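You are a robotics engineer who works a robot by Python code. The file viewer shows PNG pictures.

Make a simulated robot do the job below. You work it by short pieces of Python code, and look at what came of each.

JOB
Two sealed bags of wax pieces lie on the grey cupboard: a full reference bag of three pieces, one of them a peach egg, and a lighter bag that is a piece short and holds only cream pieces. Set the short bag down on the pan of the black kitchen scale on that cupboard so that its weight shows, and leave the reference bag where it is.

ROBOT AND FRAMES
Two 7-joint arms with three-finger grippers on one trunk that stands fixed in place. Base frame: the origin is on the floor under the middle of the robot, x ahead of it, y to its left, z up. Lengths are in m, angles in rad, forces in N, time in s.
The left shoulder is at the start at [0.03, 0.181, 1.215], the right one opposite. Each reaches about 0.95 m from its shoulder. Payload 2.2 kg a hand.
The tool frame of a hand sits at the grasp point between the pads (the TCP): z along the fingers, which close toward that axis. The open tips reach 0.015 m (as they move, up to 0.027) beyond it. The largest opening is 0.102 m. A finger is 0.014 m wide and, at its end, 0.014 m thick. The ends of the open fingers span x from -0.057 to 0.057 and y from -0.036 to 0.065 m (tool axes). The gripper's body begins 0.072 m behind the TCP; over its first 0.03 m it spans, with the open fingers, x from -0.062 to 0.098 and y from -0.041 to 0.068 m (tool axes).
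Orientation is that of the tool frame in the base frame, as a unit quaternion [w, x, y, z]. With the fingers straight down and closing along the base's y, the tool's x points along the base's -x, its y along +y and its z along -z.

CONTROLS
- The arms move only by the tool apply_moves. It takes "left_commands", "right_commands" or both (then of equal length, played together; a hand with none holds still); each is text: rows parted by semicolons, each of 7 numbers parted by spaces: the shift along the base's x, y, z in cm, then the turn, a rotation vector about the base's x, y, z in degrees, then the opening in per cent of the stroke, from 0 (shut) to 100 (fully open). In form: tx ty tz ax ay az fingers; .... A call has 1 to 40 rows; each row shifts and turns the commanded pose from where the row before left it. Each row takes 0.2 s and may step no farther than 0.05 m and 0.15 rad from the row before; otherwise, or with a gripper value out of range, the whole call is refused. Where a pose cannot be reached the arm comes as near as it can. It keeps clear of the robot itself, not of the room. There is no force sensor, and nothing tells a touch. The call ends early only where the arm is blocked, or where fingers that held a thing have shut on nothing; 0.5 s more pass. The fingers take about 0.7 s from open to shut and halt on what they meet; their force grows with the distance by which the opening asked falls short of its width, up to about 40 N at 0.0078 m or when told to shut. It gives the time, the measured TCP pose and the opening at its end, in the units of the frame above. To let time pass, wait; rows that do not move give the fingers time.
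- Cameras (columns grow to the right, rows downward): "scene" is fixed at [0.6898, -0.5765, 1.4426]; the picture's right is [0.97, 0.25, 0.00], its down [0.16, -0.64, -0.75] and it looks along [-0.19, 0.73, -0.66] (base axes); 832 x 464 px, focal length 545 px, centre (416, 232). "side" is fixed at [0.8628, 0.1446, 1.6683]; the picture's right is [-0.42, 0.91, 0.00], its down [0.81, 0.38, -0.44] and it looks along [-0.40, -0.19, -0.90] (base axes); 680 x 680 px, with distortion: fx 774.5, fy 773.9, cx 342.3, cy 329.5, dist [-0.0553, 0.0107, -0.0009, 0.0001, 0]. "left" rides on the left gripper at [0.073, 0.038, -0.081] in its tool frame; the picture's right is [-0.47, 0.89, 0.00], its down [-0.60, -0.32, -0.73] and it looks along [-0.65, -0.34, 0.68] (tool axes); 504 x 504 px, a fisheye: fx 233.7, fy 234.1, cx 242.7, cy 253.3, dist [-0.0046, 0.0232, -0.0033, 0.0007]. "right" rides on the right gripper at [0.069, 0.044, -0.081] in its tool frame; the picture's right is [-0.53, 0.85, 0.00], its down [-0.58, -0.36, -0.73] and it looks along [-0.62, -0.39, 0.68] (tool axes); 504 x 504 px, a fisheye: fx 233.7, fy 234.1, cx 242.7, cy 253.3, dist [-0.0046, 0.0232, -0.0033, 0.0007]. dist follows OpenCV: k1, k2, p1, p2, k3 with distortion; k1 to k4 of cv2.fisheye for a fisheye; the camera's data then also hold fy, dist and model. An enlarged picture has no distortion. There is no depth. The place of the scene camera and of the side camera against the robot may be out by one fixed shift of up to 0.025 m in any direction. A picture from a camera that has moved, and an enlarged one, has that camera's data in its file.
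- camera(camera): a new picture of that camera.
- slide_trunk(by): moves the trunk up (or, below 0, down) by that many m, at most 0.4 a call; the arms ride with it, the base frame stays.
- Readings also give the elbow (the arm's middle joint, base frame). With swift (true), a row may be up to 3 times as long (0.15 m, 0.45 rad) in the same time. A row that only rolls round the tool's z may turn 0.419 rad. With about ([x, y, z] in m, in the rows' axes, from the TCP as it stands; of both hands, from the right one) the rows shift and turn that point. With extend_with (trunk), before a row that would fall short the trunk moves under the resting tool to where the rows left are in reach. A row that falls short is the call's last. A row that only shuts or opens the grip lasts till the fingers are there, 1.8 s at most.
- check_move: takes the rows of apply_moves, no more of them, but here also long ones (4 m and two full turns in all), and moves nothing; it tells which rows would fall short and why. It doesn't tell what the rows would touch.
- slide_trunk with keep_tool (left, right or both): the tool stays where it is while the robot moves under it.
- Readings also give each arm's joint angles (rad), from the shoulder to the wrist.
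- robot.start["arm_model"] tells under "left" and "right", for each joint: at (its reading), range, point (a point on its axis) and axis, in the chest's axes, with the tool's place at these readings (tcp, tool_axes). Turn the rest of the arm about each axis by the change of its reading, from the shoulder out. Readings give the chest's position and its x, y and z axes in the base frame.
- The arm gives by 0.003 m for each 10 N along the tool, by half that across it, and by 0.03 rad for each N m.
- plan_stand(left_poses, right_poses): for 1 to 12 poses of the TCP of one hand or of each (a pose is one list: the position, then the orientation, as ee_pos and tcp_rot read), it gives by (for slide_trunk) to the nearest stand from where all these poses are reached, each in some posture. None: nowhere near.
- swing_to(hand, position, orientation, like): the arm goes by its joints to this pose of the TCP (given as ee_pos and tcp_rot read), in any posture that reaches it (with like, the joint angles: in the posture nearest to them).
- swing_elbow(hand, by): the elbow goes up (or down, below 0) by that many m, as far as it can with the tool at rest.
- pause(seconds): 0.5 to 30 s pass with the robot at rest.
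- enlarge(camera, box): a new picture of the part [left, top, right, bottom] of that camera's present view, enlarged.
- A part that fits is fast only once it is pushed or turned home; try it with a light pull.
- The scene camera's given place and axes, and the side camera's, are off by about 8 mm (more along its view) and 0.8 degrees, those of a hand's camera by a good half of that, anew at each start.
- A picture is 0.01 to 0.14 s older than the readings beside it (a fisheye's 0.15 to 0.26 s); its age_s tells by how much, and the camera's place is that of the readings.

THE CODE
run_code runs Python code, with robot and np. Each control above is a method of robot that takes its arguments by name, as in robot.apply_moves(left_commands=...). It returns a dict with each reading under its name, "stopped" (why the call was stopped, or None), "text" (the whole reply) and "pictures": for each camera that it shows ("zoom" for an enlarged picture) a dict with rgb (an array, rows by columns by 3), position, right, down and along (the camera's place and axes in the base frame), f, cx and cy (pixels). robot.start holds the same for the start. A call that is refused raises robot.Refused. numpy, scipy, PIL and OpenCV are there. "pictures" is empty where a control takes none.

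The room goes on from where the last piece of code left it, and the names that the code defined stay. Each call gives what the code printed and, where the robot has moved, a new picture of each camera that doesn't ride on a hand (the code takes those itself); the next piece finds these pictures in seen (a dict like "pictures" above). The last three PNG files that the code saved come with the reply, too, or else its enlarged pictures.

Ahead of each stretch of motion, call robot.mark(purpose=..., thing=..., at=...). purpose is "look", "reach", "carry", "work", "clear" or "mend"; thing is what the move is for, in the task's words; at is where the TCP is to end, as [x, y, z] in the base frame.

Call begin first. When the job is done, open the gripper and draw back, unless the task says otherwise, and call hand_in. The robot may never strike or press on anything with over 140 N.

Request:
begin()

```text
The code runs in /workdir/runs/start0.
time: 0.0
left_ee_pos: [0.5212, 0.2224, 1.1178]
left_tcp_rot: [-0.001, 0.0, 1.0, 0.002]
left_grip_width: 0.1001
left_joint angles: [-0.01, 0.328, 0.209, 1.682, -0.429, 0.969, 0.264]
left_elbow: [0.2169, 0.2879, 1.5133]
right_ee_pos: [0.4383, -0.2309, 1.1175]
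right_tcp_rot: [-0.001, 0.0, 1.0, 0.001]
right_grip_width: 0.0995
right_joint angles: [-0.003, -0.03, 0.517, 1.778, -0.443, 0.925, 0.283]
right_elbow: [0.1458, -0.2987, 1.5304]
trunk travel left (down, up): [-0.299, 0.241]
chest position: [0.0031, -0.0019, 1.2137]
chest axes: [[1.0, -0.0002, -0.0027], [0.0002, 1.0, 0.0013], [0.0027, -0.0013, 1.0]]
at 0 s; pictures: scene, side
```

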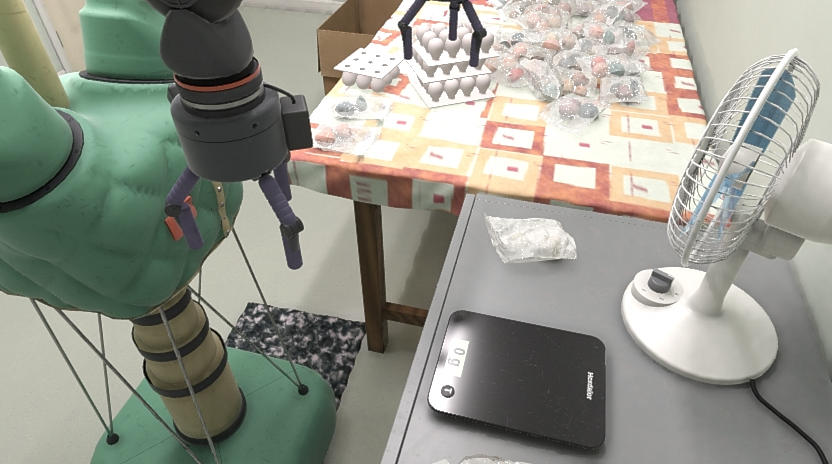

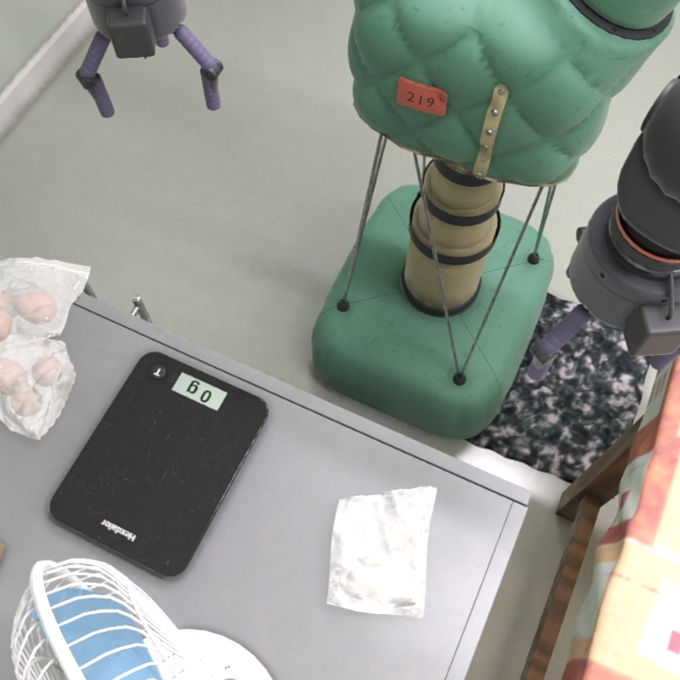

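```python
from PIL import Image
import json
def save(p,name): Image.fromarray(np.asarray(p['rgb']).astype(np.uint8)).save(name)
r=robot.enlarge(camera='side',box=[300,460,470,630]); save(r['pictures']['zoom'],'a.png'); zs=r['pictures']['zoom']
r=robot.enlarge(camera='side',box=[0,240,210,450]); save(r['pictures']['zoom'],'b.png')
r=robot.enlarge(camera='scene',box=[460,190,610,285]); save(r['pictures']['zoom'],'c.png'); zc=r['pictures']['zoom']
print({k:v for k,v in zs.items() if k!='rgb'}, zs['rgb'].shape)
print({k:v for k,v in zc.items() if k!='rgb'}, zc['rgb'].shape)
print(robot.start.keys())
print(robot.start['arm_model'])
```

```text
{'position': array([0.8628, 0.1446, 1.6683]), 'right': array([-0.4226,  0.9063,  0.    ]), 'down': array([ 0.813 ,  0.3791, -0.442 ]), 'along': array([-0.4005, -0.1868, -0.897 ]), 'f': 3041.6, 'cx': 170.5, 'cy': -514.0, 'age_s': 0.041} (680, 680, 3)
{'position': array([ 0.6898, -0.5765,  1.4426]), 'right': array([0.9689, 0.2473, 0.    ]), 'down': array([ 0.1631, -0.6389, -0.7518]), 'along': array([-0.1859,  0.7285, -0.6594]), 'f': 2661.5, 'cx': -165.2, 'cy': 205.1, 'age_s': 0.035} (464, 832, 3)
dict_keys(['stopped', 'text', 'time', 'left_ee_pos', 'left_tcp_rot', 'left_grip_width', 'left_joint angles', 'left_elbow', 'right_ee_pos', 'right_tcp_rot', 'right_grip_width', 'right_joint angles', 'right_elbow', 'trunk travel left (down, up)', 'chest position', 'chest axes', 'pictures', 'arm_model'])
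{'left': {'at': [-0.011, 0.32777, 0.20909, 1.68267, -0.42865, 0.96901, 0.26407], 'range': [[-2.25147, 2.25147], [-1.46608, 2.05949], [-0.45379, 1.65806], [0.03491, 2.56563], [-2.86234, 2.86234], [-2.00713, 2.00713], [-3.00197, 3.00197]], 'point': [[0.0272, 0.1251, -0.1563], [0.0267, 0.1828, 0.001], [0.0865, 0.2431, 0.1678], [0.2146, 0.2905, 0.3014], [0.3258, 0.2768, 0.2678], [0.5134, 0.226, 0.1356], [0.5137, 0.2259, 0.0656]], 'axis': [[-0.0025, 0.3441, 0.939], [0.0118, 0.9389, -0.344], [0.0118, 0.9389, -0.344], [0.0118, 0.9389, -0.344], [-0.7982, 0.2161, 0.5623], [0.2611, 0.9653, -0.0003], [-0.0045, 0.0016, 1.0]], 'slides': [False, False, False, False, False, False, False], 'tcp': [0.5144, 0.2256, -0.0929], 'tool_axes': [[-1.0, 0.0001, -0.0045], [0.0001, 1.0, -0.0016], [0.0045, -0.0016, -1.0]]}, 'right': {'at': [-0.00367, -0.0295, 0.51697, 1.77867, -0.44401, 0.92485, 0.28239], 'range': [[-2.25147, 2.25147], [-1.46608, 2.05949], [-0.45379, 1.65806], [0.03491, 2.56563], [-2.86234, 2.86234], [-2.00713, 2.00713], [-3.00197, 3.00197]], 'point': [[0.0272, -0.1225, -0.156], [0.0267, -0.1797, 0.0014], [0.0207, -0.2437, 0.1773], [0.1416, -0.2937, 0.3165], [0.251, -0.2791, 0.2778], [0.4318, -0.227, 0.137], [0.4321, -0.2271, 0.067]], 'axis': [[0.0025, 0.3417, -0.9398], [-0.0047, 0.9398, 0.3417], [-0.0047, 0.9398, 0.3417], [-0.0047, 0.9398, 0.3417], [0.7696, 0.2216, -0.5989], [-0.2786, 0.9604, -0.0026], [0.0043, -0.0014, -1.0]], 'slides': [False, False, False, False, False, False, False], 'tcp': [0.4328, -0.2273, -0.0915], 'tool_axes': [[-1.0, 0.0002, -0.0043], [0.0002, 1.0, -0.0014], [0.0043, -0.0014, -1.0]]}}
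at 0 s; pictures: a.png, b.png, c.png
```

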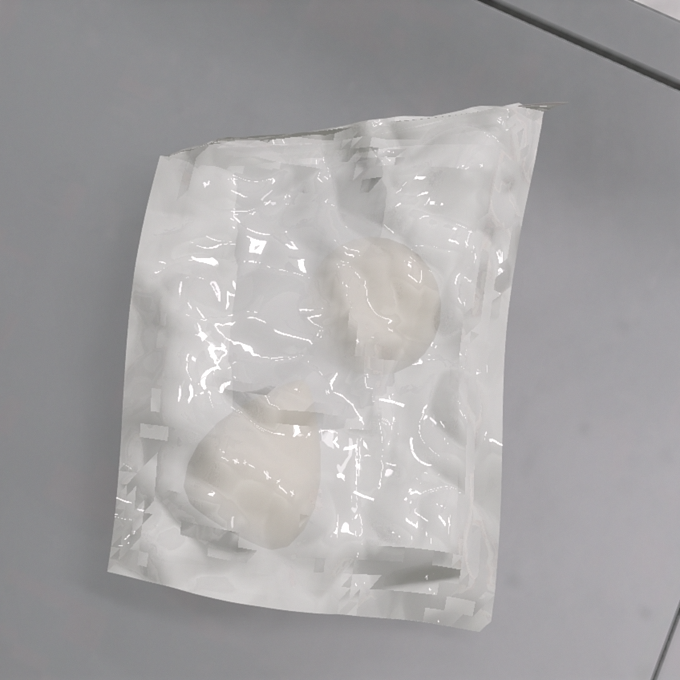

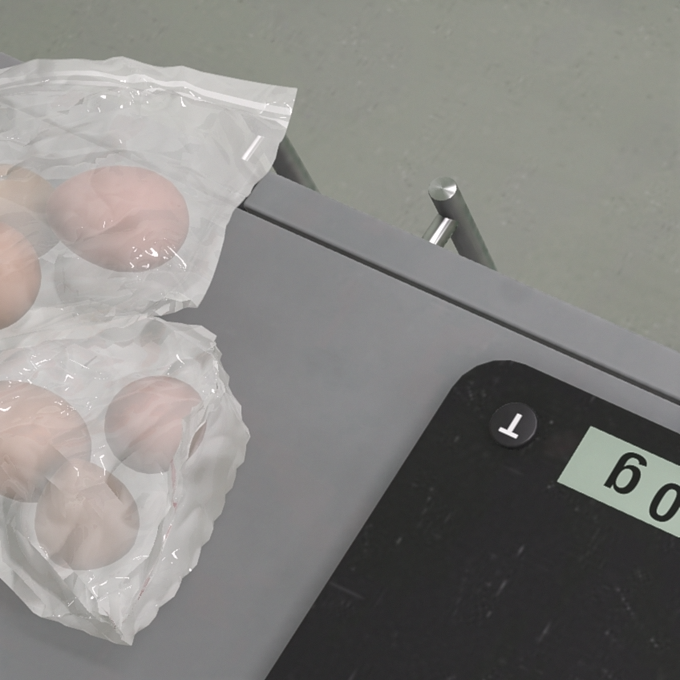

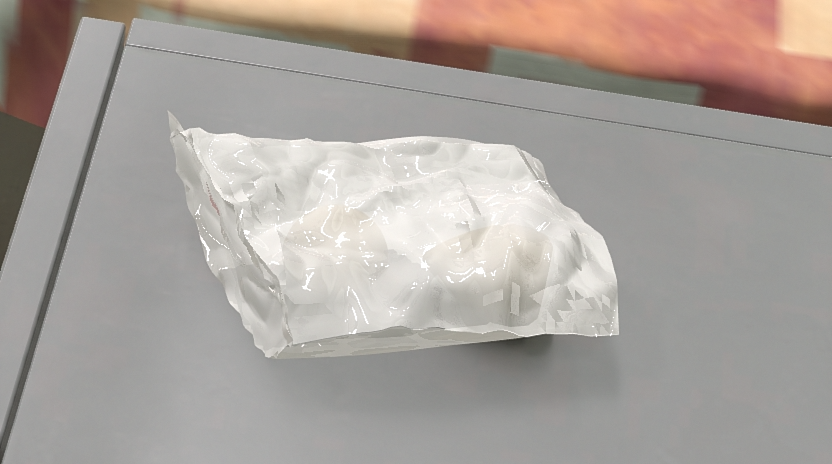

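```python
import cv2
def ray(p,u,v):
    if 'dist' in p and p['dist'] is not None:
        K=np.array([[p['f'],0,p['cx']],[0,p.get('fy',p['f']),p['cy']],[0,0,1.]])
        pt=np.array([[[u,v]]],float)
        if 'fish' in str(p.get('model')):
            x,y=cv2.fisheye.undistortPoints(pt,K,np.array(p['dist'],float))[0,0]
        else:
            x,y=cv2.undistortPoints(pt,K,np.array(p['dist'],float))[0,0]
    else:
        x,y=(u-p['cx'])/p['f'],(v-p['cy'])/p['f']
    d=np.array(p['right'])*x+np.array(p['down'])*y+np.array(p['along'])
    return np.array(p['position'],float),d/np.linalg.norm(d)
def tri(*rs):
    A=np.zeros((3,3));b=np.zeros(3)
    for o,d in rs:
        M=np.eye(3)-np.outer(d,d);A+=M;b+=M@o
    X=np.linalg.solve(A,b)
    return X.round(4),[round(float(np.linalg.norm(np.cross(X-o,d))),4) for o,d in rs]
def onz(r,z):
    o,d=r; return (o+d*(z-o[2])/d[2]).round(4)
L0=robot.camera(camera='left')['pictures']['left']; R0=robot.camera(camera='right')['pictures']['right']
print({k:v for k,v in L0.items() if k!='rgb'})
print({k:v for k,v in R0.items() if k!='rgb'})
Image.fromarray(L0['rgb']).resize((1008,1008),Image.LANCZOS).save('a.png')
Image.fromarray(R0['rgb']).resize((1008,1008),Image.LANCZOS).save('b.png')
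for n,a,b in [('near-left corner',(567,102),(168,110)),('near right',(161,156),(275,357)),('far right',(108,572),(618,334)),('far left',(487,630),(522,148))]:
    print(n,tri(ray(zs,*a),ray(zc,*b)))
S=robot.start['pictures']['side'];C=robot.start['pictures']['scene']
for n,a,b in [('T',(159,372),(447,391)),('cupboard corner',(529,491),(466,194)),('logo',(118,530),(590,386)),('disp',(199,391),(457,358))]:
    print(n,tri(ray(S,*a),ray(C,*b)))
```

```text
{'position': array([0.4485, 0.2597, 1.1988]), 'right': array([ 4.644e-01,  8.856e-01, -1.000e-04]), 'down': array([ 0.6049, -0.3172,  0.7304]), 'along': array([ 0.6468, -0.3392, -0.683 ]), 'f': 233.7, 'cx': 242.7, 'cy': 253.3, 'fy': 234.1, 'dist': array([-0.0046,  0.0232, -0.0033,  0.0007]), 'model': 'fisheye', 'age_s': 0.201}
{'position': array([ 0.3711, -0.1865,  1.2003]), 'right': array([0.5358, 0.8443, 0.0026]), 'down': array([ 0.5756, -0.3675,  0.7305]), 'along': array([ 0.6178, -0.3898, -0.6829]), 'f': 233.7, 'cx': 242.7, 'cy': 253.3, 'fy': 234.1, 'dist': array([-0.0046,  0.0232, -0.0033,  0.0007]), 'model': 'fisheye', 'age_s': 0.191}
near-left corner (array([0.6236, 0.1512, 0.8545]), [0.0008, 0.0008])
near right (array([0.6771, 0.056 , 0.836 ]), [0.0015, 0.0015])
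far right (array([0.7828, 0.0897, 0.8407]), [0.0004, 0.0004])
far left (array([0.7506, 0.1845, 0.8343]), [0.0035, 0.0035])
T (array([ 0.6335, -0.1969,  0.8426]), [0.0005, 0.0005])
cupboard corner (array([0.5781, 0.2411, 0.8191]), [0.0003, 0.0003])
logo (array([ 0.8086, -0.1434,  0.8398]), [0.0016, 0.0016])
disp (array([ 0.635 , -0.1436,  0.841 ]), [0.0005, 0.0005])
at 0 s; pictures: a.png, b.png
```

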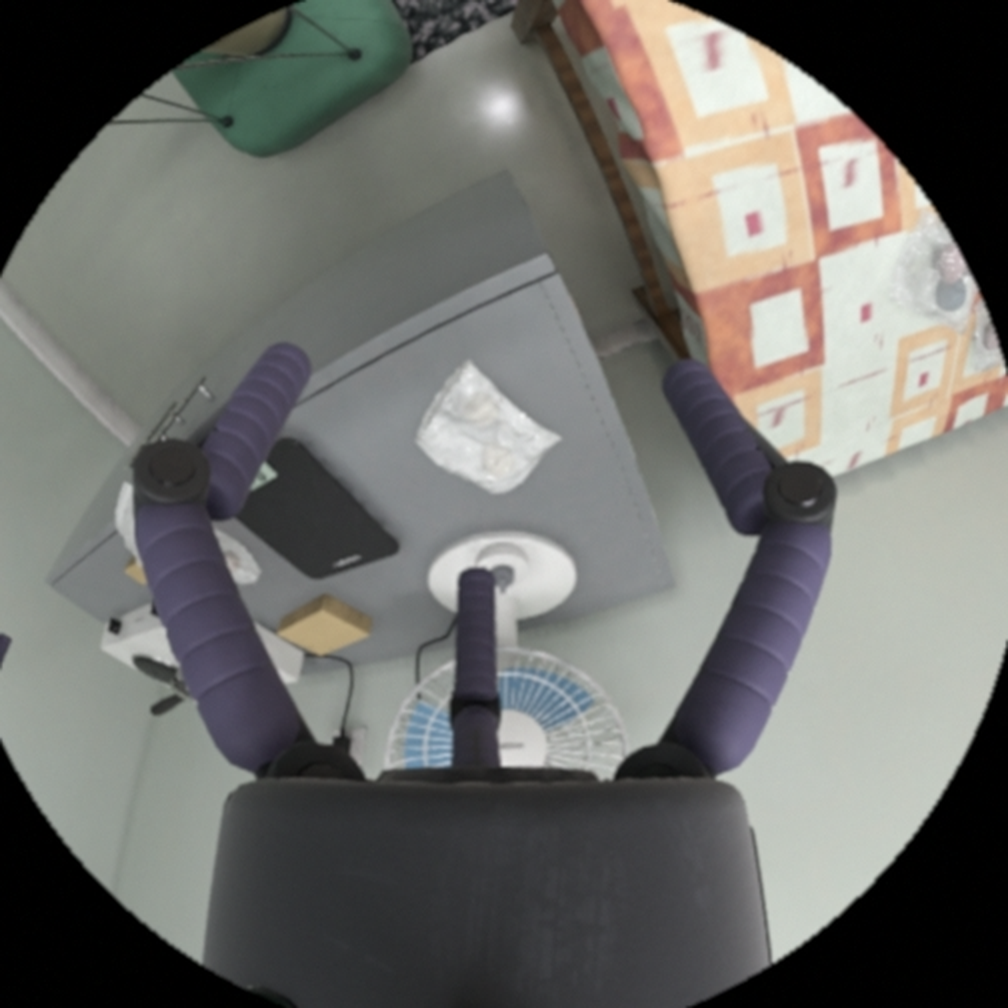

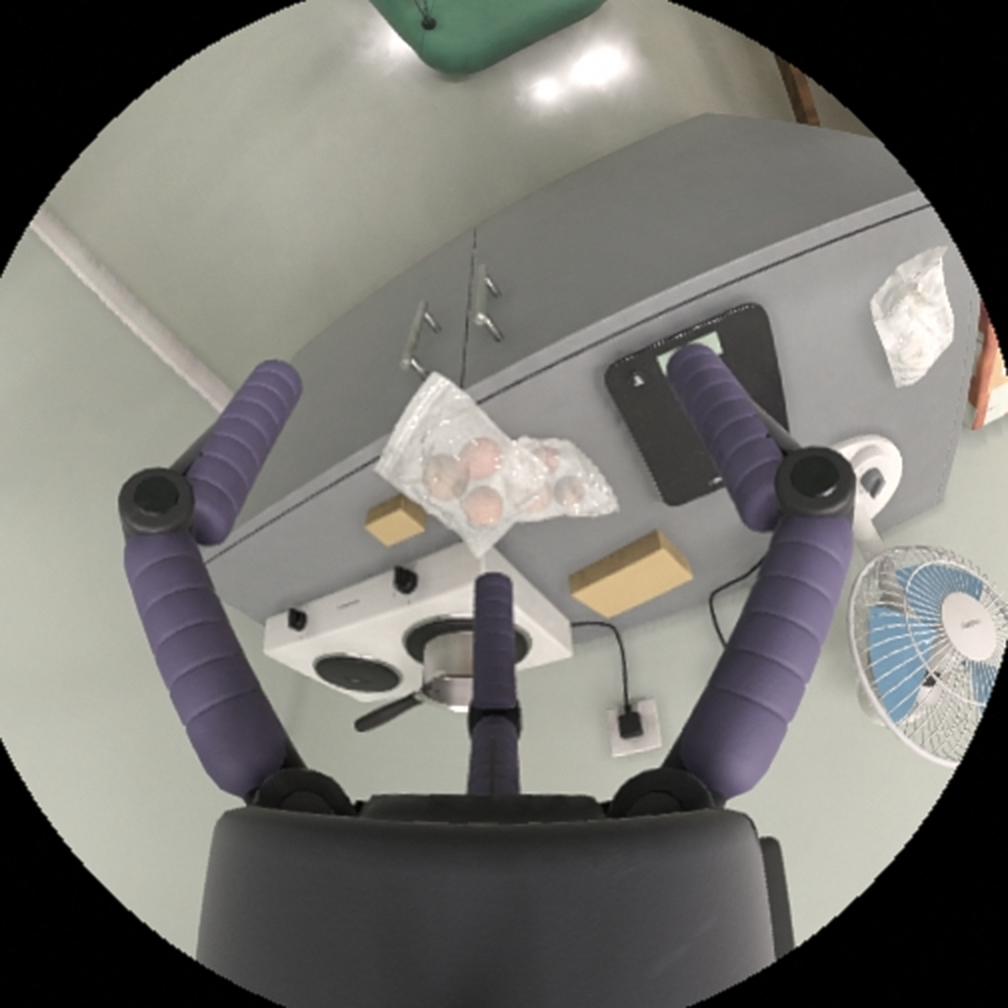

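```python
zl=robot.enlarge(camera='left',box=[198,168,288,258])['pictures']['zoom']; 
zr=robot.enlarge(camera='right',box=[414,114,498,198])['pictures']['zoom']
zs2=robot.enlarge(camera='side',box=[312,480,452,620])['pictures']['zoom']
def up(p,name,k=2): 
    im=Image.fromarray(p['rgb']); im.resize((int(im.width*k),int(im.height*k)),Image.LANCZOS).save(name)
up(zl,'a.png');up(zr,'b.png');up(zs2,'c.png',1.5)
for z in (zl,zr,zs2): print({k:v for k,v in z.items() if k!='rgb'}, z['rgb'].shape)
```

```text
{'position': array([0.4485, 0.2597, 1.1988]), 'right': array([ 4.644e-01,  8.856e-01, -1.000e-04]), 'down': array([ 0.6049, -0.3172,  0.7304]), 'along': array([ 0.6468, -0.3392, -0.683 ]), 'f': 1233.3, 'cx': 250.2, 'cy': 477.9, 'age_s': 0.201} (504, 504, 3)
{'position': array([ 0.3711, -0.1865,  1.2003]), 'right': array([0.5358, 0.8443, 0.0026]), 'down': array([ 0.5756, -0.3675,  0.7305]), 'along': array([ 0.6178, -0.3898, -0.6829]), 'f': 272.6, 'cx': -80.7, 'cy': 584.4, 'age_s': 0.191} (504, 504, 3)
{'position': array([0.8628, 0.1446, 1.6683]), 'right': array([-0.4226,  0.9063,  0.    ]), 'down': array([ 0.813 ,  0.3791, -0.442 ]), 'along': array([-0.4005, -0.1868, -0.897 ]), 'f': 3694.7, 'cx': 148.7, 'cy': -720.8, 'age_s': 0.041} (680, 680, 3)
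at 0 s; pictures: a.png, b.png, c.png
```

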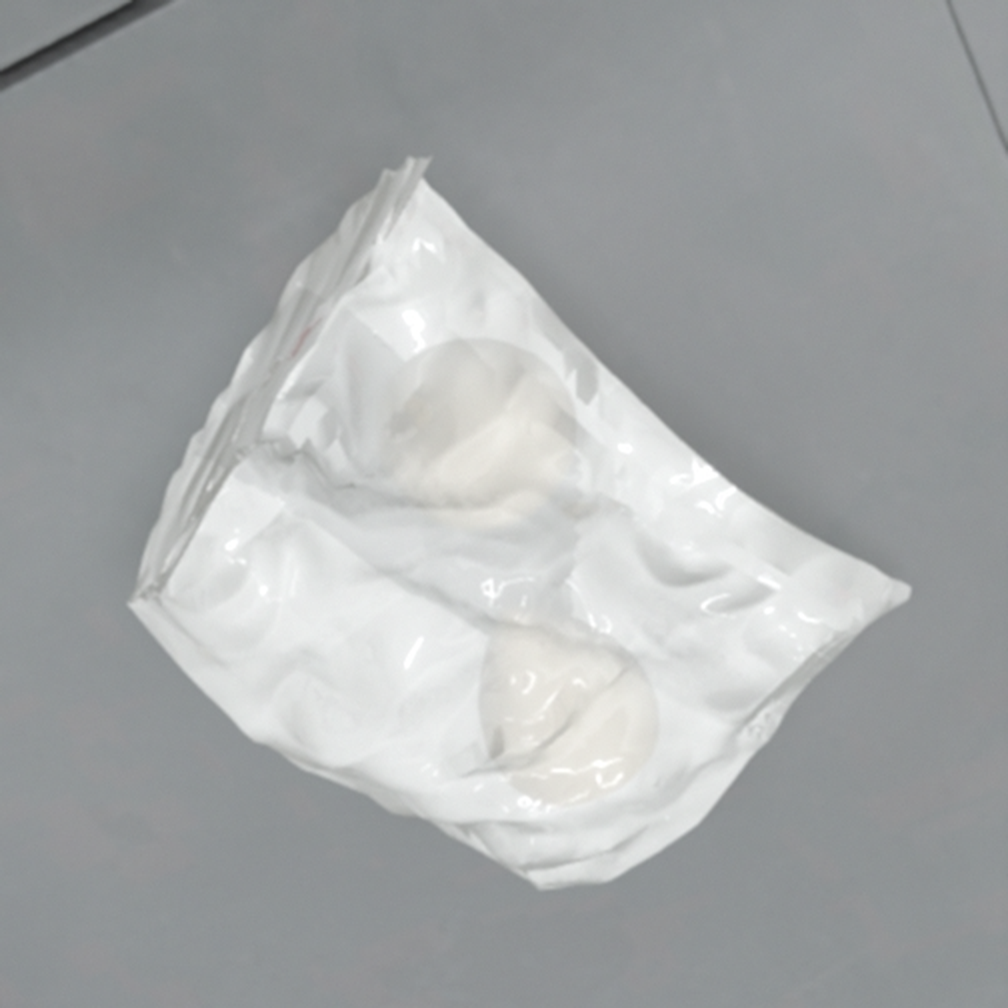

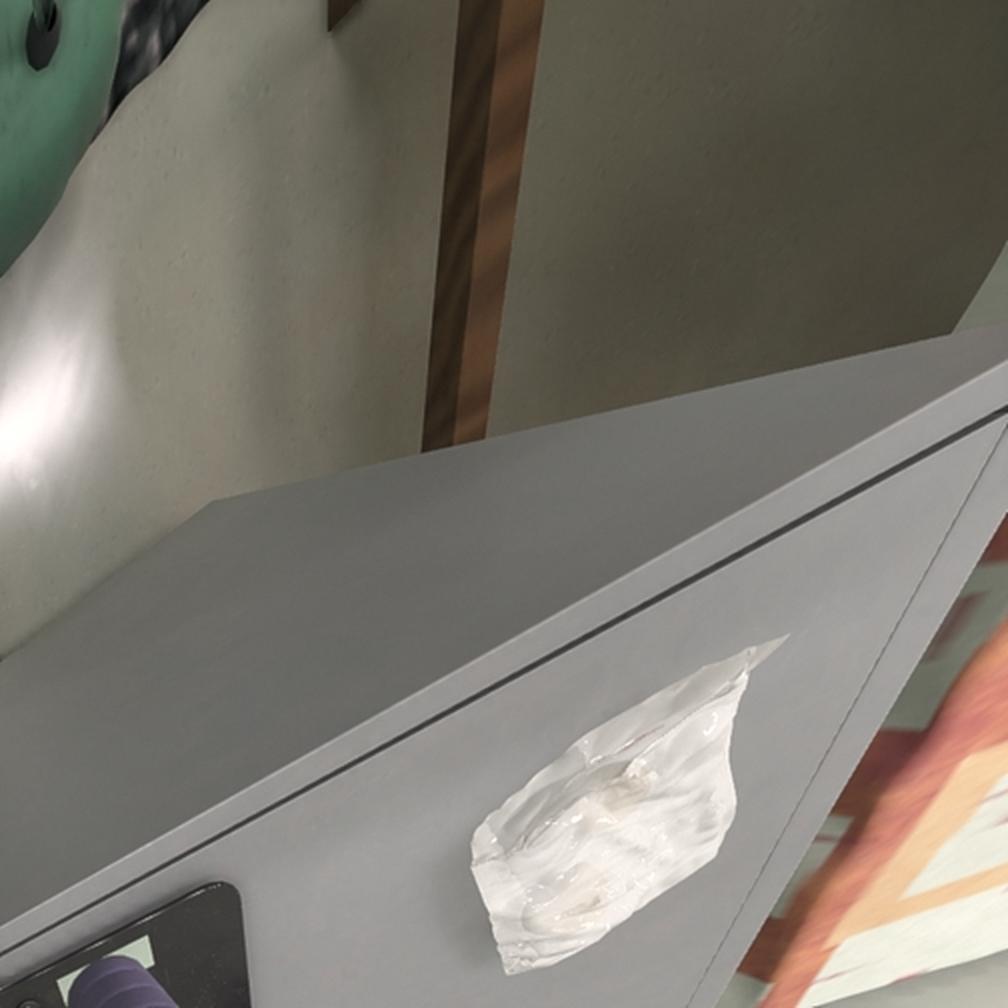

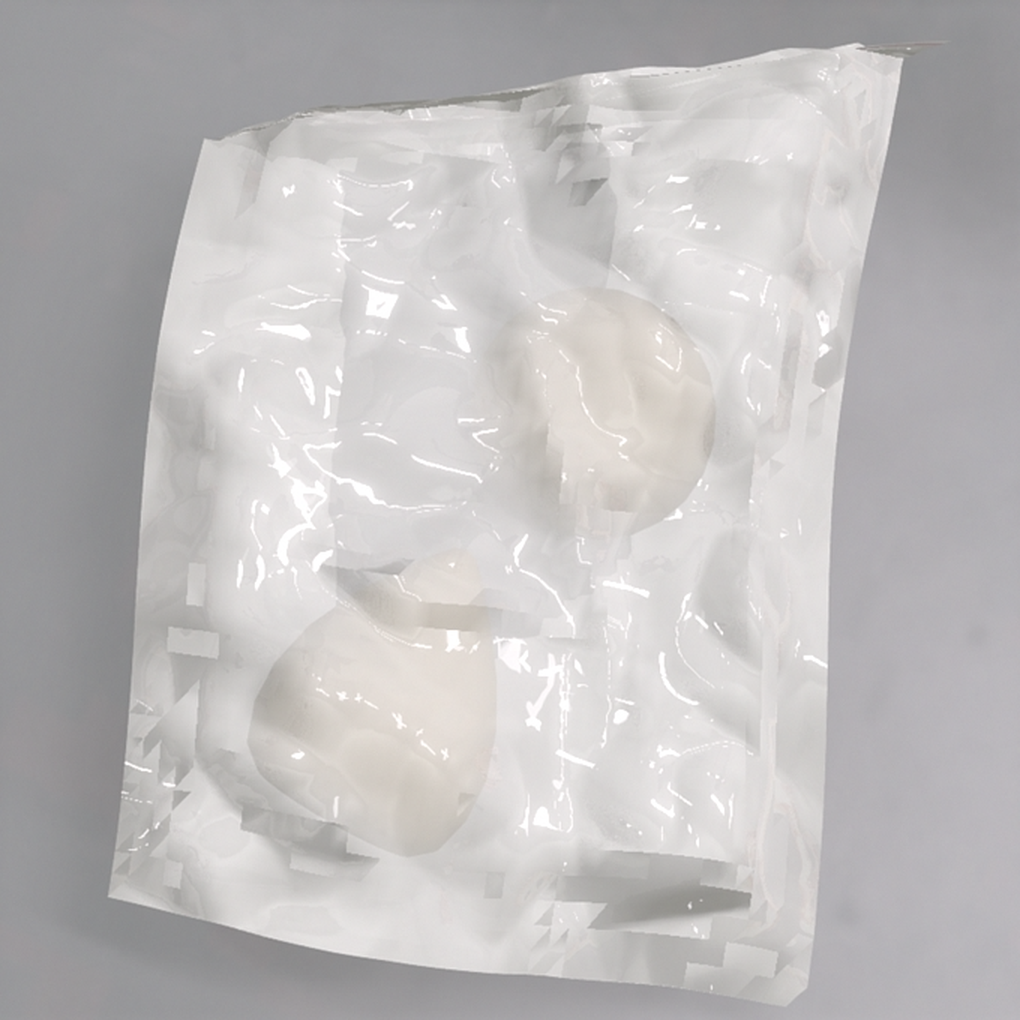

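```python
Z={}
def zoom(name,cam,box):
    Z[name]=robot.enlarge(camera=cam,box=box)['pictures']['zoom']; Z[name]['cam']=cam; return Z[name]
def sheet(names,fn):
    ims=[Image.fromarray(Z[n]['rgb']) for n in names]
    W=sum(i.width for i in ims);H=max(i.height for i in ims)
    s=Image.new('RGB',(W,H));x=0
    for n,i in zip(names,ims):
        s.paste(i,(x,0));print(fn,n,x,i.size);x+=i.width
    s.save(fn)
zoom('s_corner','side',[470,440,580,550]);zoom('c_corner','scene',[420,165,559,243]);
zoom('s_disp','side',[130,335,243,448]);zoom('c_disp','scene',[390,330,529,408]);
zoom('l_corner','left',[240,100,310,170]);zoom('r_disp','right',[295,140,395,240]);zoom('l_disp','left',[110,205,210,305])
sheet(['s_corner','c_corner'],'a.png');sheet(['s_disp','c_disp'],'b.png');sheet(['l_corner','r_disp','l_disp'],'c.png')
```

```text
a.png s_corner 0 (680, 680)
a.png c_corner 680 (832, 464)
b.png s_disp 0 (680, 680)
b.png c_disp 680 (832, 464)
c.png l_corner 0 (504, 504)
c.png r_disp 504 (504, 504)
c.png l_disp 1008 (504, 504)
at 0 s; pictures: a.png, b.png, c.png
```

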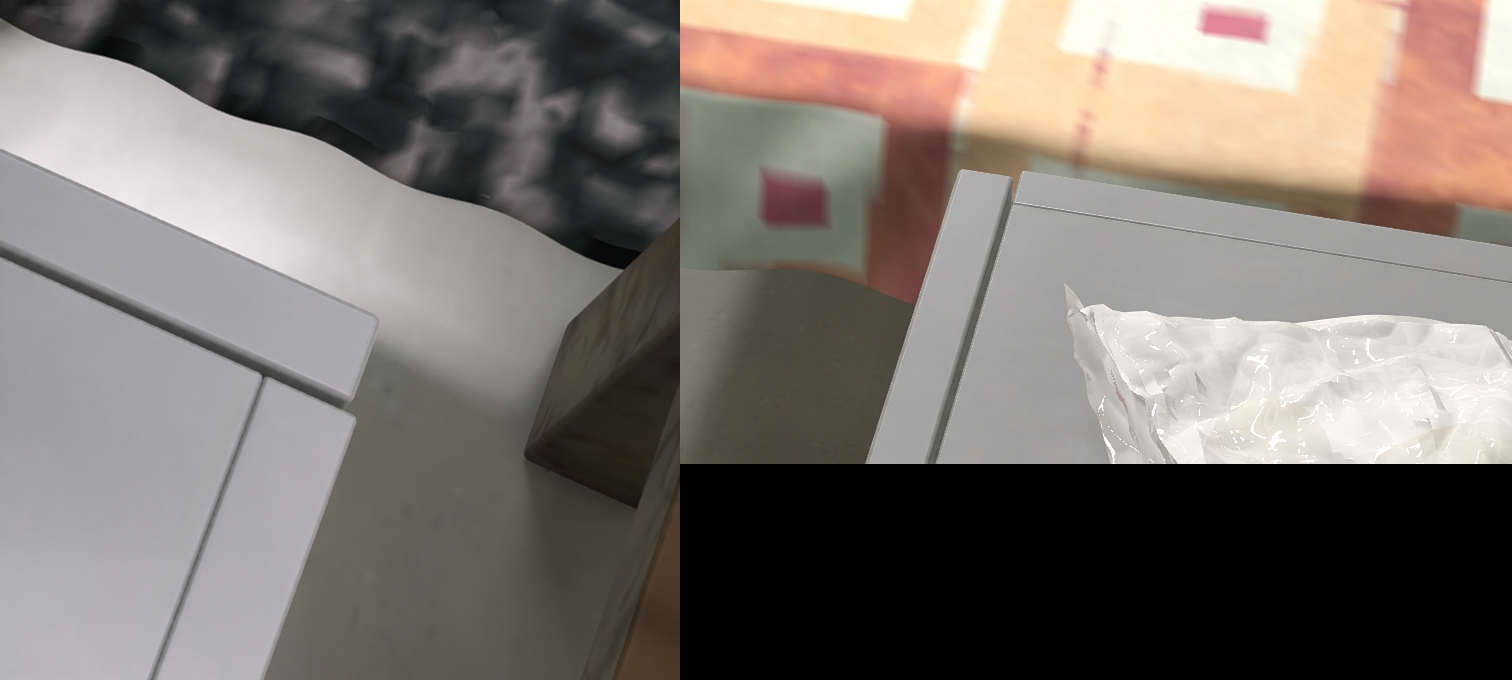

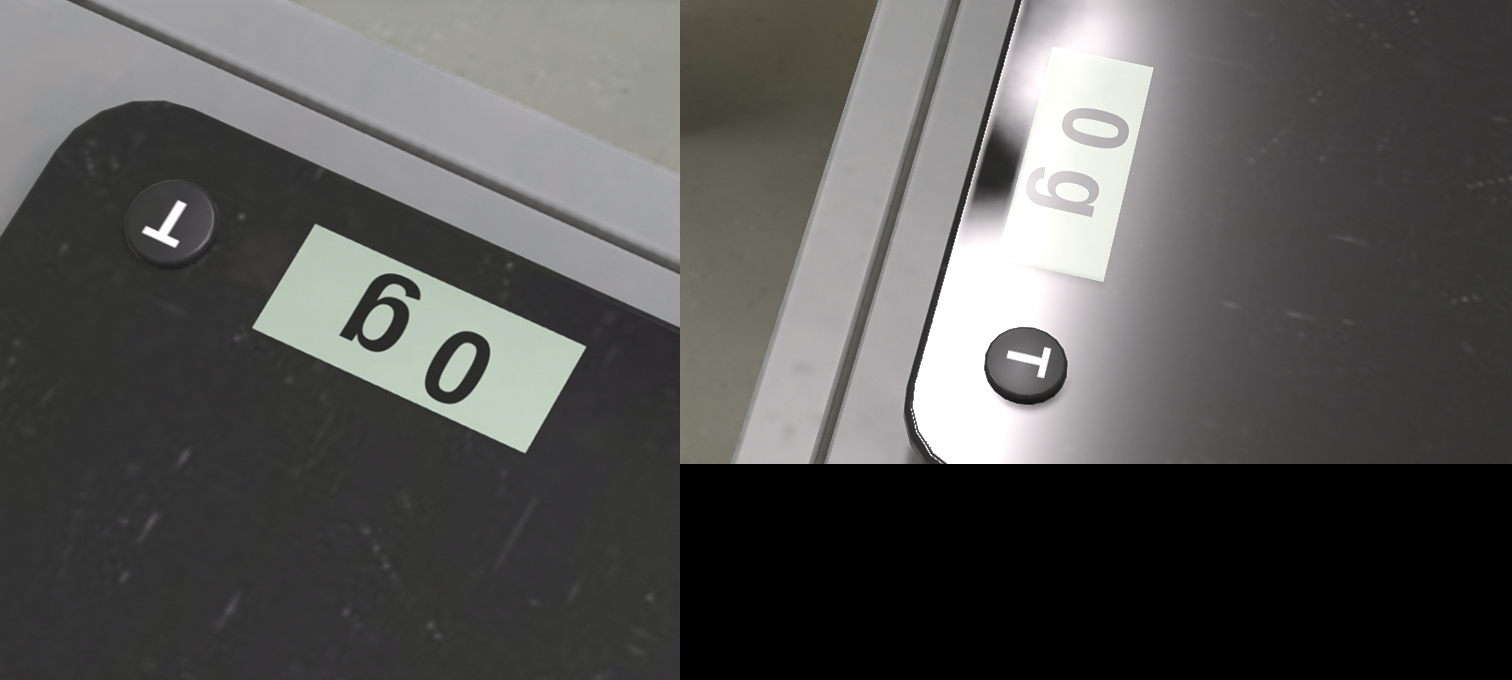

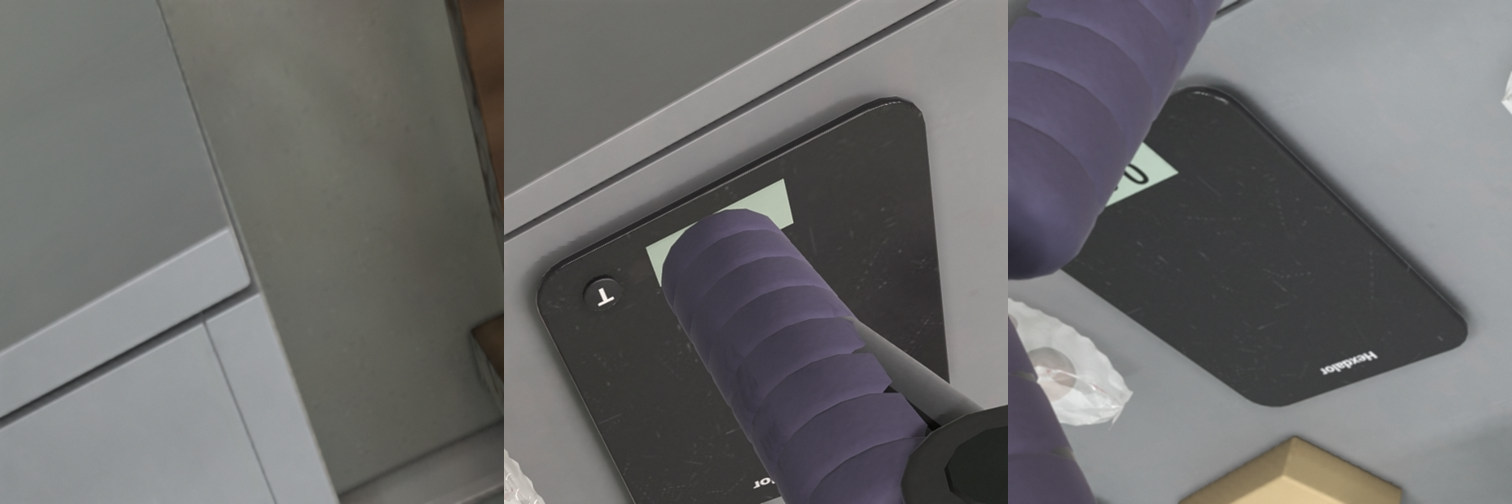

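```python
zoom('s_rf','side',[60,0,240,180]);zoom('c_rf','scene',[140,170,340,282]);
zoom('s_lf','side',[500,280,680,460]);zoom('c_lf','scene',[375,0,514,78]);
zoom('l_base','left',[95,0,195,100]);zoom('c_base','scene',[80,340,320,464])
sheet(['s_rf','c_rf'],'a.png');sheet(['s_lf','c_lf'],'b.png');sheet(['l_base','c_base'],'c.png')
```

```text
a.png s_rf 0 (680, 680)
a.png c_rf 680 (832, 464)
b.png s_lf 0 (680, 680)
b.png c_lf 680 (832, 464)
c.png l_base 0 (504, 504)
c.png c_base 504 (832, 464)
at 0 s; pictures: a.png, b.png, c.png
```

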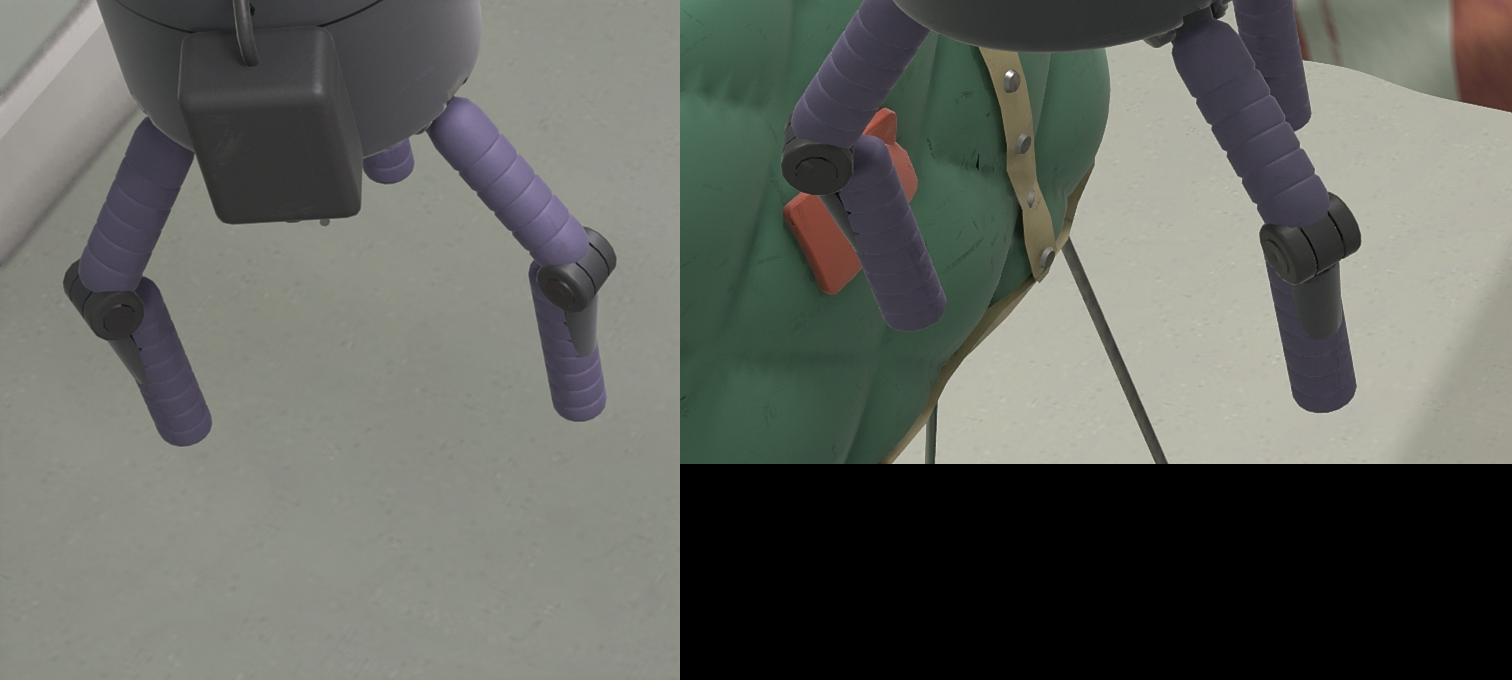

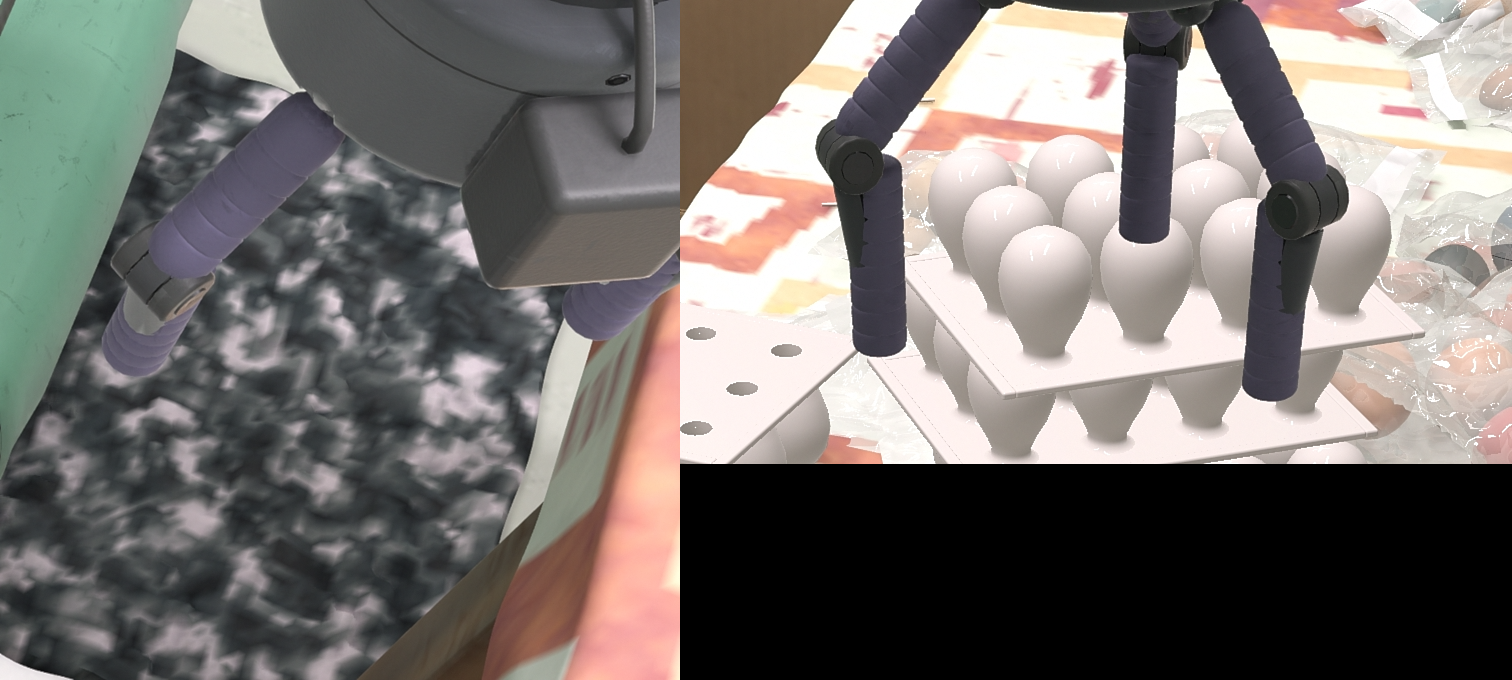

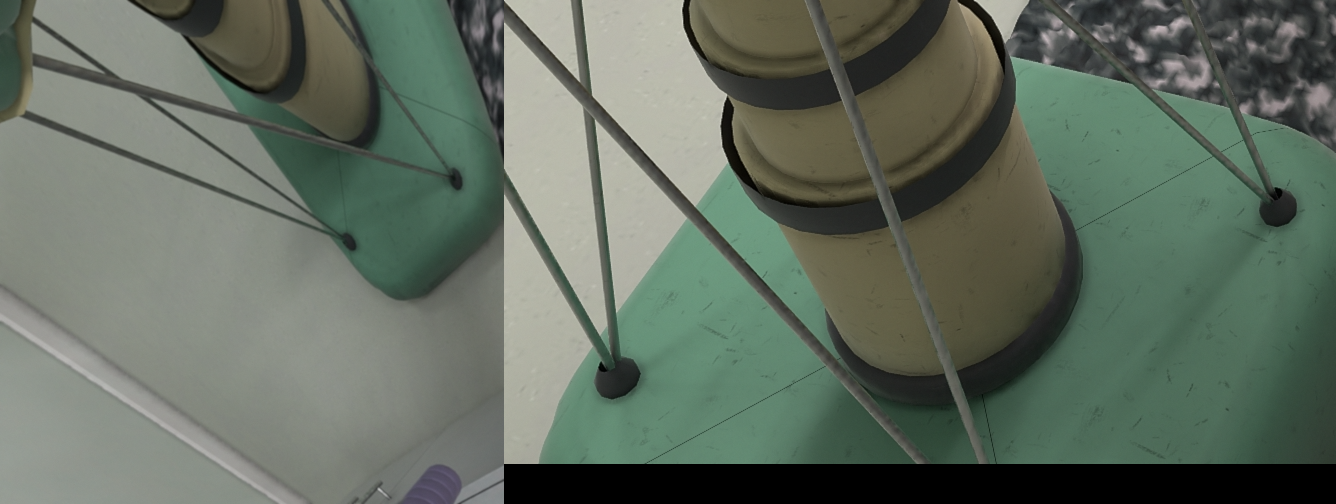

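```python
from scipy.spatial.transform import Rotation as Rot
from scipy.optimize import least_squares
def q2R(q): return Rot.from_quat([q[1],q[2],q[3],q[0]])
for p,c in [(S,'side'),(C,'scene'),(zs,'side'),(zs2,'side'),(zc,'scene'),(zl,'left'),(zr,'right'),(L0,'left'),(R0,'right')]: p['cam']=c
obs={
'door':[(Z['s_corner'],378,320),(Z['c_corner'],960-680,170),(Z['l_corner'],230,228)],
'top':[(Z['s_corner'],355,419),(Z['c_corner'],1022-680,172),(Z['l_corner'],260,295)],
'seam':[(Z['s_corner'],264,377),(Z['c_corner'],1013-680,203),(Z['l_corner'],203,321),(zr,990/2,427/2)],
'dNL':[(Z['s_disp'],586,347),(Z['c_disp'],1052-680,47),(Z['r_disp'],783-504,179)],
'dFL':[(Z['s_disp'],526,453),(Z['c_disp'],1153-680,68),(Z['r_disp'],793-504,222),(Z['l_disp'],1178-1008,172)],
'dFR':[(Z['s_disp'],252,328),(Z['c_disp'],1103-680,282)],
'dNR':[(Z['s_disp'],315,224),(Z['r_disp'],646-504,248)],
'T':[(Z['s_disp'],161,237),(Z['c_disp'],1044-680,362),(Z['r_disp'],606-504,301)],
'logo':[(S,118,530),(C,590,386),(Z['l_disp'],1349-1008,363)],
'ballR':[(S,343,305),(Z['c_base'],617-504,378),(Z['l_base'],349,242),(R0,429/2,23/2)],
'ballF':[(S,459.5,379),(Z['c_base'],1278-504,207),(Z['l_base'],457,180)],
'bagNL':[(zs2,948/1.5,42/1.5),(zc,168,110),(zl,432/2,157/2),(zr,791/2,633/2)],
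'bagFR':[(zs2,108/1.5,896/1.5),(zc,618,334),(zl,540/2,889/2),(zr,508/2,975/2)],
}
st=robot.start
def tip(h,ang,z=0.013):
    r=st[h+'_grip_width']/2+0.007
    return np.array(st[h+'_ee_pos'])+q2R(st[h+'_tcp_rot']).apply([r*np.cos(np.radians(ang)),r*np.sin(np.radians(ang)),z])
known=[(tip('right',210),[(Z['s_rf'],186,425),(Z['c_rf'],1324-680,393)]),
(tip('right',90),[(Z['s_rf'],580,403),(Z['c_rf'],1288-680,116)]),
(tip('right',330),[(Z['s_rf'],389,166),(Z['c_rf'],915-680,310)]),
(tip('left',330),[(Z['s_lf'],133,348),(Z['c_lf'],880-680,345)]),
(tip('left',90),[(Z['c_lf'],1144-680,233)]),
(tip('left',210),[(Z['c_lf'],1270-680,389)])]
cams=['side','scene','left','right']; names=list(obs)
X0=np.array([tri(*[ray(*o) for o in obs[n]])[0] for n in names])
rays={n:[(o[0]['cam'],)+ray(*o) for o in obs[n]] for n in names}
krays=[(X,[(o[0]['cam'],)+ray(*o) for o in os_]) for X,os_ in known]
def unpack(x):
    sh=x[:3];cp=x[3:27].reshape(4,6);return {c:((cp[i,:3]+(sh if i<2 else 0)),Rot.from_rotvec(cp[i,3:])) for i,c in enumerate(cams)},x[27:].reshape(-1,3)
def res(x,show=False):
    cor,X=unpack(x);r=[x[:3]/0.013];cp=x[3:27].reshape(4,6)
    for i in range(4):
        k=1 if i<2 else 0.55
        r+=[cp[i,:3]/(0.006*k),cp[i,3:]/(np.radians(0.6)*k)]
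    for n,P,rs,s in [(n,X[j],rays[n],0.0008) for j,n in enumerate(names)]+[('tip',P,rs,0.002) for P,rs in krays]:
        e=[]
        for c,o,d in rs:
            v=P-o-cor[c][0];er=np.cross(v/np.linalg.norm(v),cor[c][1].apply(d));r.append(er/s/(2 if c in('left','right') else 1));e.append(round(np.linalg.norm(er)*np.linalg.norm(v)*1000,1))
        if show: print(n,P.round(4),e)
    return np.concatenate(r)
sol=least_squares(res,np.concatenate([np.zeros(27),X0.ravel()]),loss='soft_l1',x_scale=0.01)
res(sol.x,True);cor,XX=unpack(sol.x)
for c in cams: print(c,cor[c][0].round(4),np.degrees(cor[c][1].as_rotvec()).round(2))
```

```text
door [0.5682 0.2559 0.8211] [np.float64(0.1), np.float64(0.3), np.float64(0.2)]
top [0.5879 0.2575 0.8232] [np.float64(0.3), np.float64(0.4), np.float64(0.3)]
seam [0.5876 0.24   0.8229] [np.float64(0.4), np.float64(0.5), np.float64(0.4), np.float64(2.6)]
dNL [ 0.6134 -0.1005  0.8414] [np.float64(0.2), np.float64(0.1), np.float64(0.2)]
dFL [ 0.6371 -0.1005  0.8415] [np.float64(0.2), np.float64(0.2), np.float64(0.3), np.float64(0.5)]
dFR [ 0.6372 -0.1602  0.8416] [np.float64(0.1), np.float64(0.1)]
dNR [ 0.6133 -0.1602  0.8417] [np.float64(0.0), np.float64(0.0)]
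T [ 0.629  -0.1847  0.844 ] [np.float64(0.1), np.float64(0.2), np.float64(0.2)]
logo [ 0.8004 -0.1303  0.8426] [np.float64(0.1), np.float64(0.0), np.float64(0.2)]
ballR [ 0.1529 -0.1622  0.2294] [np.float64(6.0), np.float64(261.2), np.float64(2.3), np.float64(0.8)]
ballF [0.2061 0.12   0.2107] [np.float64(1.8), np.float64(2.9), np.float64(1.2)]
bagNL [0.6134 0.1639 0.8573] [np.float64(0.4), np.float64(0.3), np.float64(0.1), np.float64(1.0)]
bagFR [0.7733 0.1019 0.8461] [np.float64(0.3), np.float64(0.2), np.float64(0.6), np.float64(0.8)]
tip [ 0.4874 -0.2592  1.1043] [np.float64(1.1), np.float64(0.4)]
tip [ 0.4383 -0.1741  1.1046] [np.float64(1.1), np.float64(2.0)]
tip [ 0.3891 -0.2592  1.1045] [np.float64(1.0), np.float64(0.7)]
tip [0.4718 0.1939 1.1048] [np.float64(88.5), np.float64(2.4)]
tip [0.5212 0.2795 1.105 ] [np.float64(1.4)]
tip [0.5706 0.1939 1.1046] [np.float64(0.9)]
side [-0.011   0.0075  0.0004] [ 0.31 -0.07  0.02]
scene [-0.0119  0.0072  0.0097] [-0.07 -0.62  0.37]
left [0.0004 0.0028 0.0024] [-0.18 -0.05  0.14]
right [ 0.0004 -0.0024 -0.0012] [ 0.07  0.09 -0.09]
at 0 s; pictures: none, as the robot has not moved
```

```python
rays['ballR'].pop(1)
k=krays[3][1].pop(0);krays[5][1].append(k)
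sol=least_squares(res,sol.x,loss='soft_l1',x_scale=0.01)
res(sol.x,True);cor,XX=unpack(sol.x)
for c in cams: print(c,cor[c][0].round(4),np.degrees(cor[c][1].as_rotvec()).round(2))
def fix(p):
    q=dict(p);t,R=cor[p['cam']]
    q['position']=np.array(p['position'])+t
    for k in('right','down','along'): q[k]=R.apply(p[k])
    return q
def proj(p,X):
    X=np.atleast_2d(X)-p['position'];z=X@p['along'];x=X@p['right']/z;y=X@p['down']/z
    return np.stack([p['cx']+p['f']*x,p['cy']+p['f']*y],1)
polys=[(fix(zs2),np.array([(204,139),(235,134),(300,110),(520,86),(580,74),(700,63),(780,48),(860,43),(948,42),(903,57),(875,200),(845,370),(832,500),(828,670),(818,850),(808,988),(790,1006),(620,983),(480,972),(330,953),(200,918),(108,896),(125,740),(140,520),(152,380),(175,250)])/1.5),
(fix(zc),np.array([(168,110),(183,130),(197,127),(215,135),(235,134),(290,143),(307,139),(350,146),(400,138),(440,137),(515,145),(538,158),(548,182),(562,204),(580,215),(605,240),(617,275),(619,335),(540,335),(440,346),(340,356),(266,358),(255,346),(243,322),(228,300),(222,280),(205,255),(188,205),(176,170),(171,135)])),
(fix(zl),np.array([(432,157),(424,177),(470,228),(520,275),(570,330),(640,405),(700,460),(760,505),(830,550),(890,578),(912,588),(908,600),(865,630),(800,692),(770,740),(748,757),(698,824),(660,850),(608,882),(540,890),(470,855),(410,815),(350,790),(252,739),(190,675),(128,602),(137,588),(150,535),(170,480),(190,440),(215,400),(232,385),(247,345),(297,266),(335,235),(346,212),(380,180),(384,170),(400,168),(407,157)])/2),
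(fix(zr),np.array([(791,633),(750,673),(733,720),(729,755),(737,795),(735,815),(714,860),(650,905),(608,930),(595,943),(550,962),(508,976),(492,935),(486,905),(470,868),(473,832),(500,803),(525,787),(560,760),(572,745),(595,730),(650,696),(700,668),(750,647)])/2)]
gx,gy,gz=np.arange(.59,.80,.001),np.arange(.04,.22,.001),np.arange(.822,.91,.001)
G=np.stack(np.meshgrid(gx,gy,gz,indexing='ij'),-1);P=G.reshape(-1,3);ins=np.ones(len(P),bool)
for p,pl in polys:
    m=np.zeros(p['rgb'].shape[:2],np.uint8);cv2.fillPoly(m,[np.round(pl).astype(np.int32)],1);m=cv2.dilate(m,np.ones((3,3),np.uint8))
    uv=np.round(proj(p,P)).astype(int);ok=(uv[:,0]>=0)&(uv[:,1]>=0)&(uv[:,0]<m.shape[1])&(uv[:,1]<m.shape[0])
    v=np.zeros(len(P),bool);v[ok]=m[uv[ok,1],uv[ok,0]]>0;ins&=v
V=ins.reshape(G.shape[:3])
top=np.where(V,G[...,2],0).max(2);bot=np.where(V,G[...,2],9).min(2)
def hm(h,mask):
    a=cv2.applyColorMap(np.clip((h-.822)/.07*255,0,255).astype(np.uint8),cv2.COLORMAP_TURBO)[...,::-1].copy();a[~mask]=255
    a=cv2.resize(a,None,fx=4,fy=4,interpolation=cv2.INTER_NEAREST)
    for i in range(0,len(gx),10):
        cv2.putText(a,'%.2f'%gx[i],(0,i*4+4),0,.35,(0,0,0))
        for j in range(0,len(gy),10):
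            if i==0: cv2.putText(a,'%.2f'%gy[j],(j*4-10,20),0,.35,(0,0,0))
            if mask[i,j]: cv2.putText(a,'%d'%round((h[i,j]-.822)*1000),(j*4-6,i*4+4),0,.4,(0,0,0))
            else: a[i*4:i*4+2,j*4:j*4+2]=0
    return a
Image.fromarray(np.hstack([hm(top,V.any(2)),hm(bot,V.any(2))])).save('a.png')
a,b,c,d=[p for p,_ in polys]
print('piece1',tri(ray(a,605/1.5,410/1.5),ray(c,485/2,435/2)))
print('piece2',tri(ray(a,372/1.5,730/1.5),ray(c,568/2,712/2)))
print('FL',tri(ray(a,800/1.5,998/1.5),ray(c,910/2,593/2),ray(b,518,146)))
print('NR',tri(ray(a,204/1.5,139/1.5),ray(c,128/2,602/2),ray(b,275,357)))
```

```text
door [0.5677 0.257  0.82  ] [np.float64(0.0), np.float64(0.2), np.float64(0.2)]
top [0.5874 0.2585 0.8221] [np.float64(0.3), np.float64(0.3), np.float64(0.2)]
seam [0.5871 0.241  0.8215] [np.float64(0.4), np.float64(0.7), np.float64(0.4), np.float64(3.1)]
dNL [ 0.6125 -0.1004  0.8398] [np.float64(0.2), np.float64(0.1), np.float64(0.2)]
dFL [ 0.6362 -0.1003  0.8396] [np.float64(0.1), np.float64(0.1), np.float64(0.1), np.float64(0.1)]
dFR [ 0.6362 -0.1602  0.8397] [np.float64(0.1), np.float64(0.0)]
dNR [ 0.6125 -0.1601  0.8402] [np.float64(0.1), np.float64(0.1)]
T [ 0.628  -0.1848  0.8425] [np.float64(0.1), np.float64(0.1), np.float64(0.0)]
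logo [ 0.7998 -0.1306  0.8399] [np.float64(0.2), np.float64(0.2), np.float64(0.4)]
ballR [ 0.1474 -0.1647  0.2083] [np.float64(0.5), np.float64(0.4), np.float64(0.7)]
ballF [0.2031 0.1227 0.2095] [np.float64(0.6), np.float64(0.3), np.float64(0.6)]
bagNL [0.6129 0.1646 0.8557] [np.float64(0.4), np.float64(0.3), np.float64(0.1), np.float64(0.9)]
bagFR [0.7731 0.1022 0.8439] [np.float64(0.2), np.float64(0.2), np.float64(0.4), np.float64(1.1)]
tip [ 0.4874 -0.2592  1.1043] [np.float64(0.6), np.float64(0.9)]
tip [ 0.4383 -0.1741  1.1046] [np.float64(1.5), np.float64(2.1)]
tip [ 0.3891 -0.2592  1.1045] [np.float64(1.1), np.float64(0.8)]
tip [0.4718 0.1939 1.1048] [np.float64(1.2)]
tip [0.5212 0.2795 1.105 ] [np.float64(0.4)]
tip [0.5706 0.1939 1.1046] [np.float64(0.4), np.float64(0.9)]
side [-0.01    0.0065  0.0004] [ 0.41  0.   -0.06]
scene [-0.0099  0.0056  0.0082] [ 0.   -0.25  0.25]
left [-0.0003  0.0026  0.002 ] [ 0.03 -0.03  0.07]
right [-0.001  -0.0015 -0.0018] [-0.08  0.08 -0.1 ]
piece1 (array([0.6784, 0.1389, 0.8281]), [0.0002, 0.0002])
piece2 (array([0.7363, 0.1265, 0.8385]), [0.0002, 0.0002])
FL (array([0.7397, 0.1964, 0.8385]), [0.0041, 0.0003, 0.0041])
NR (array([0.6689, 0.0678, 0.8411]), [0.001, 0.003, 0.0037])
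at 0 s; pictures: a.png
```

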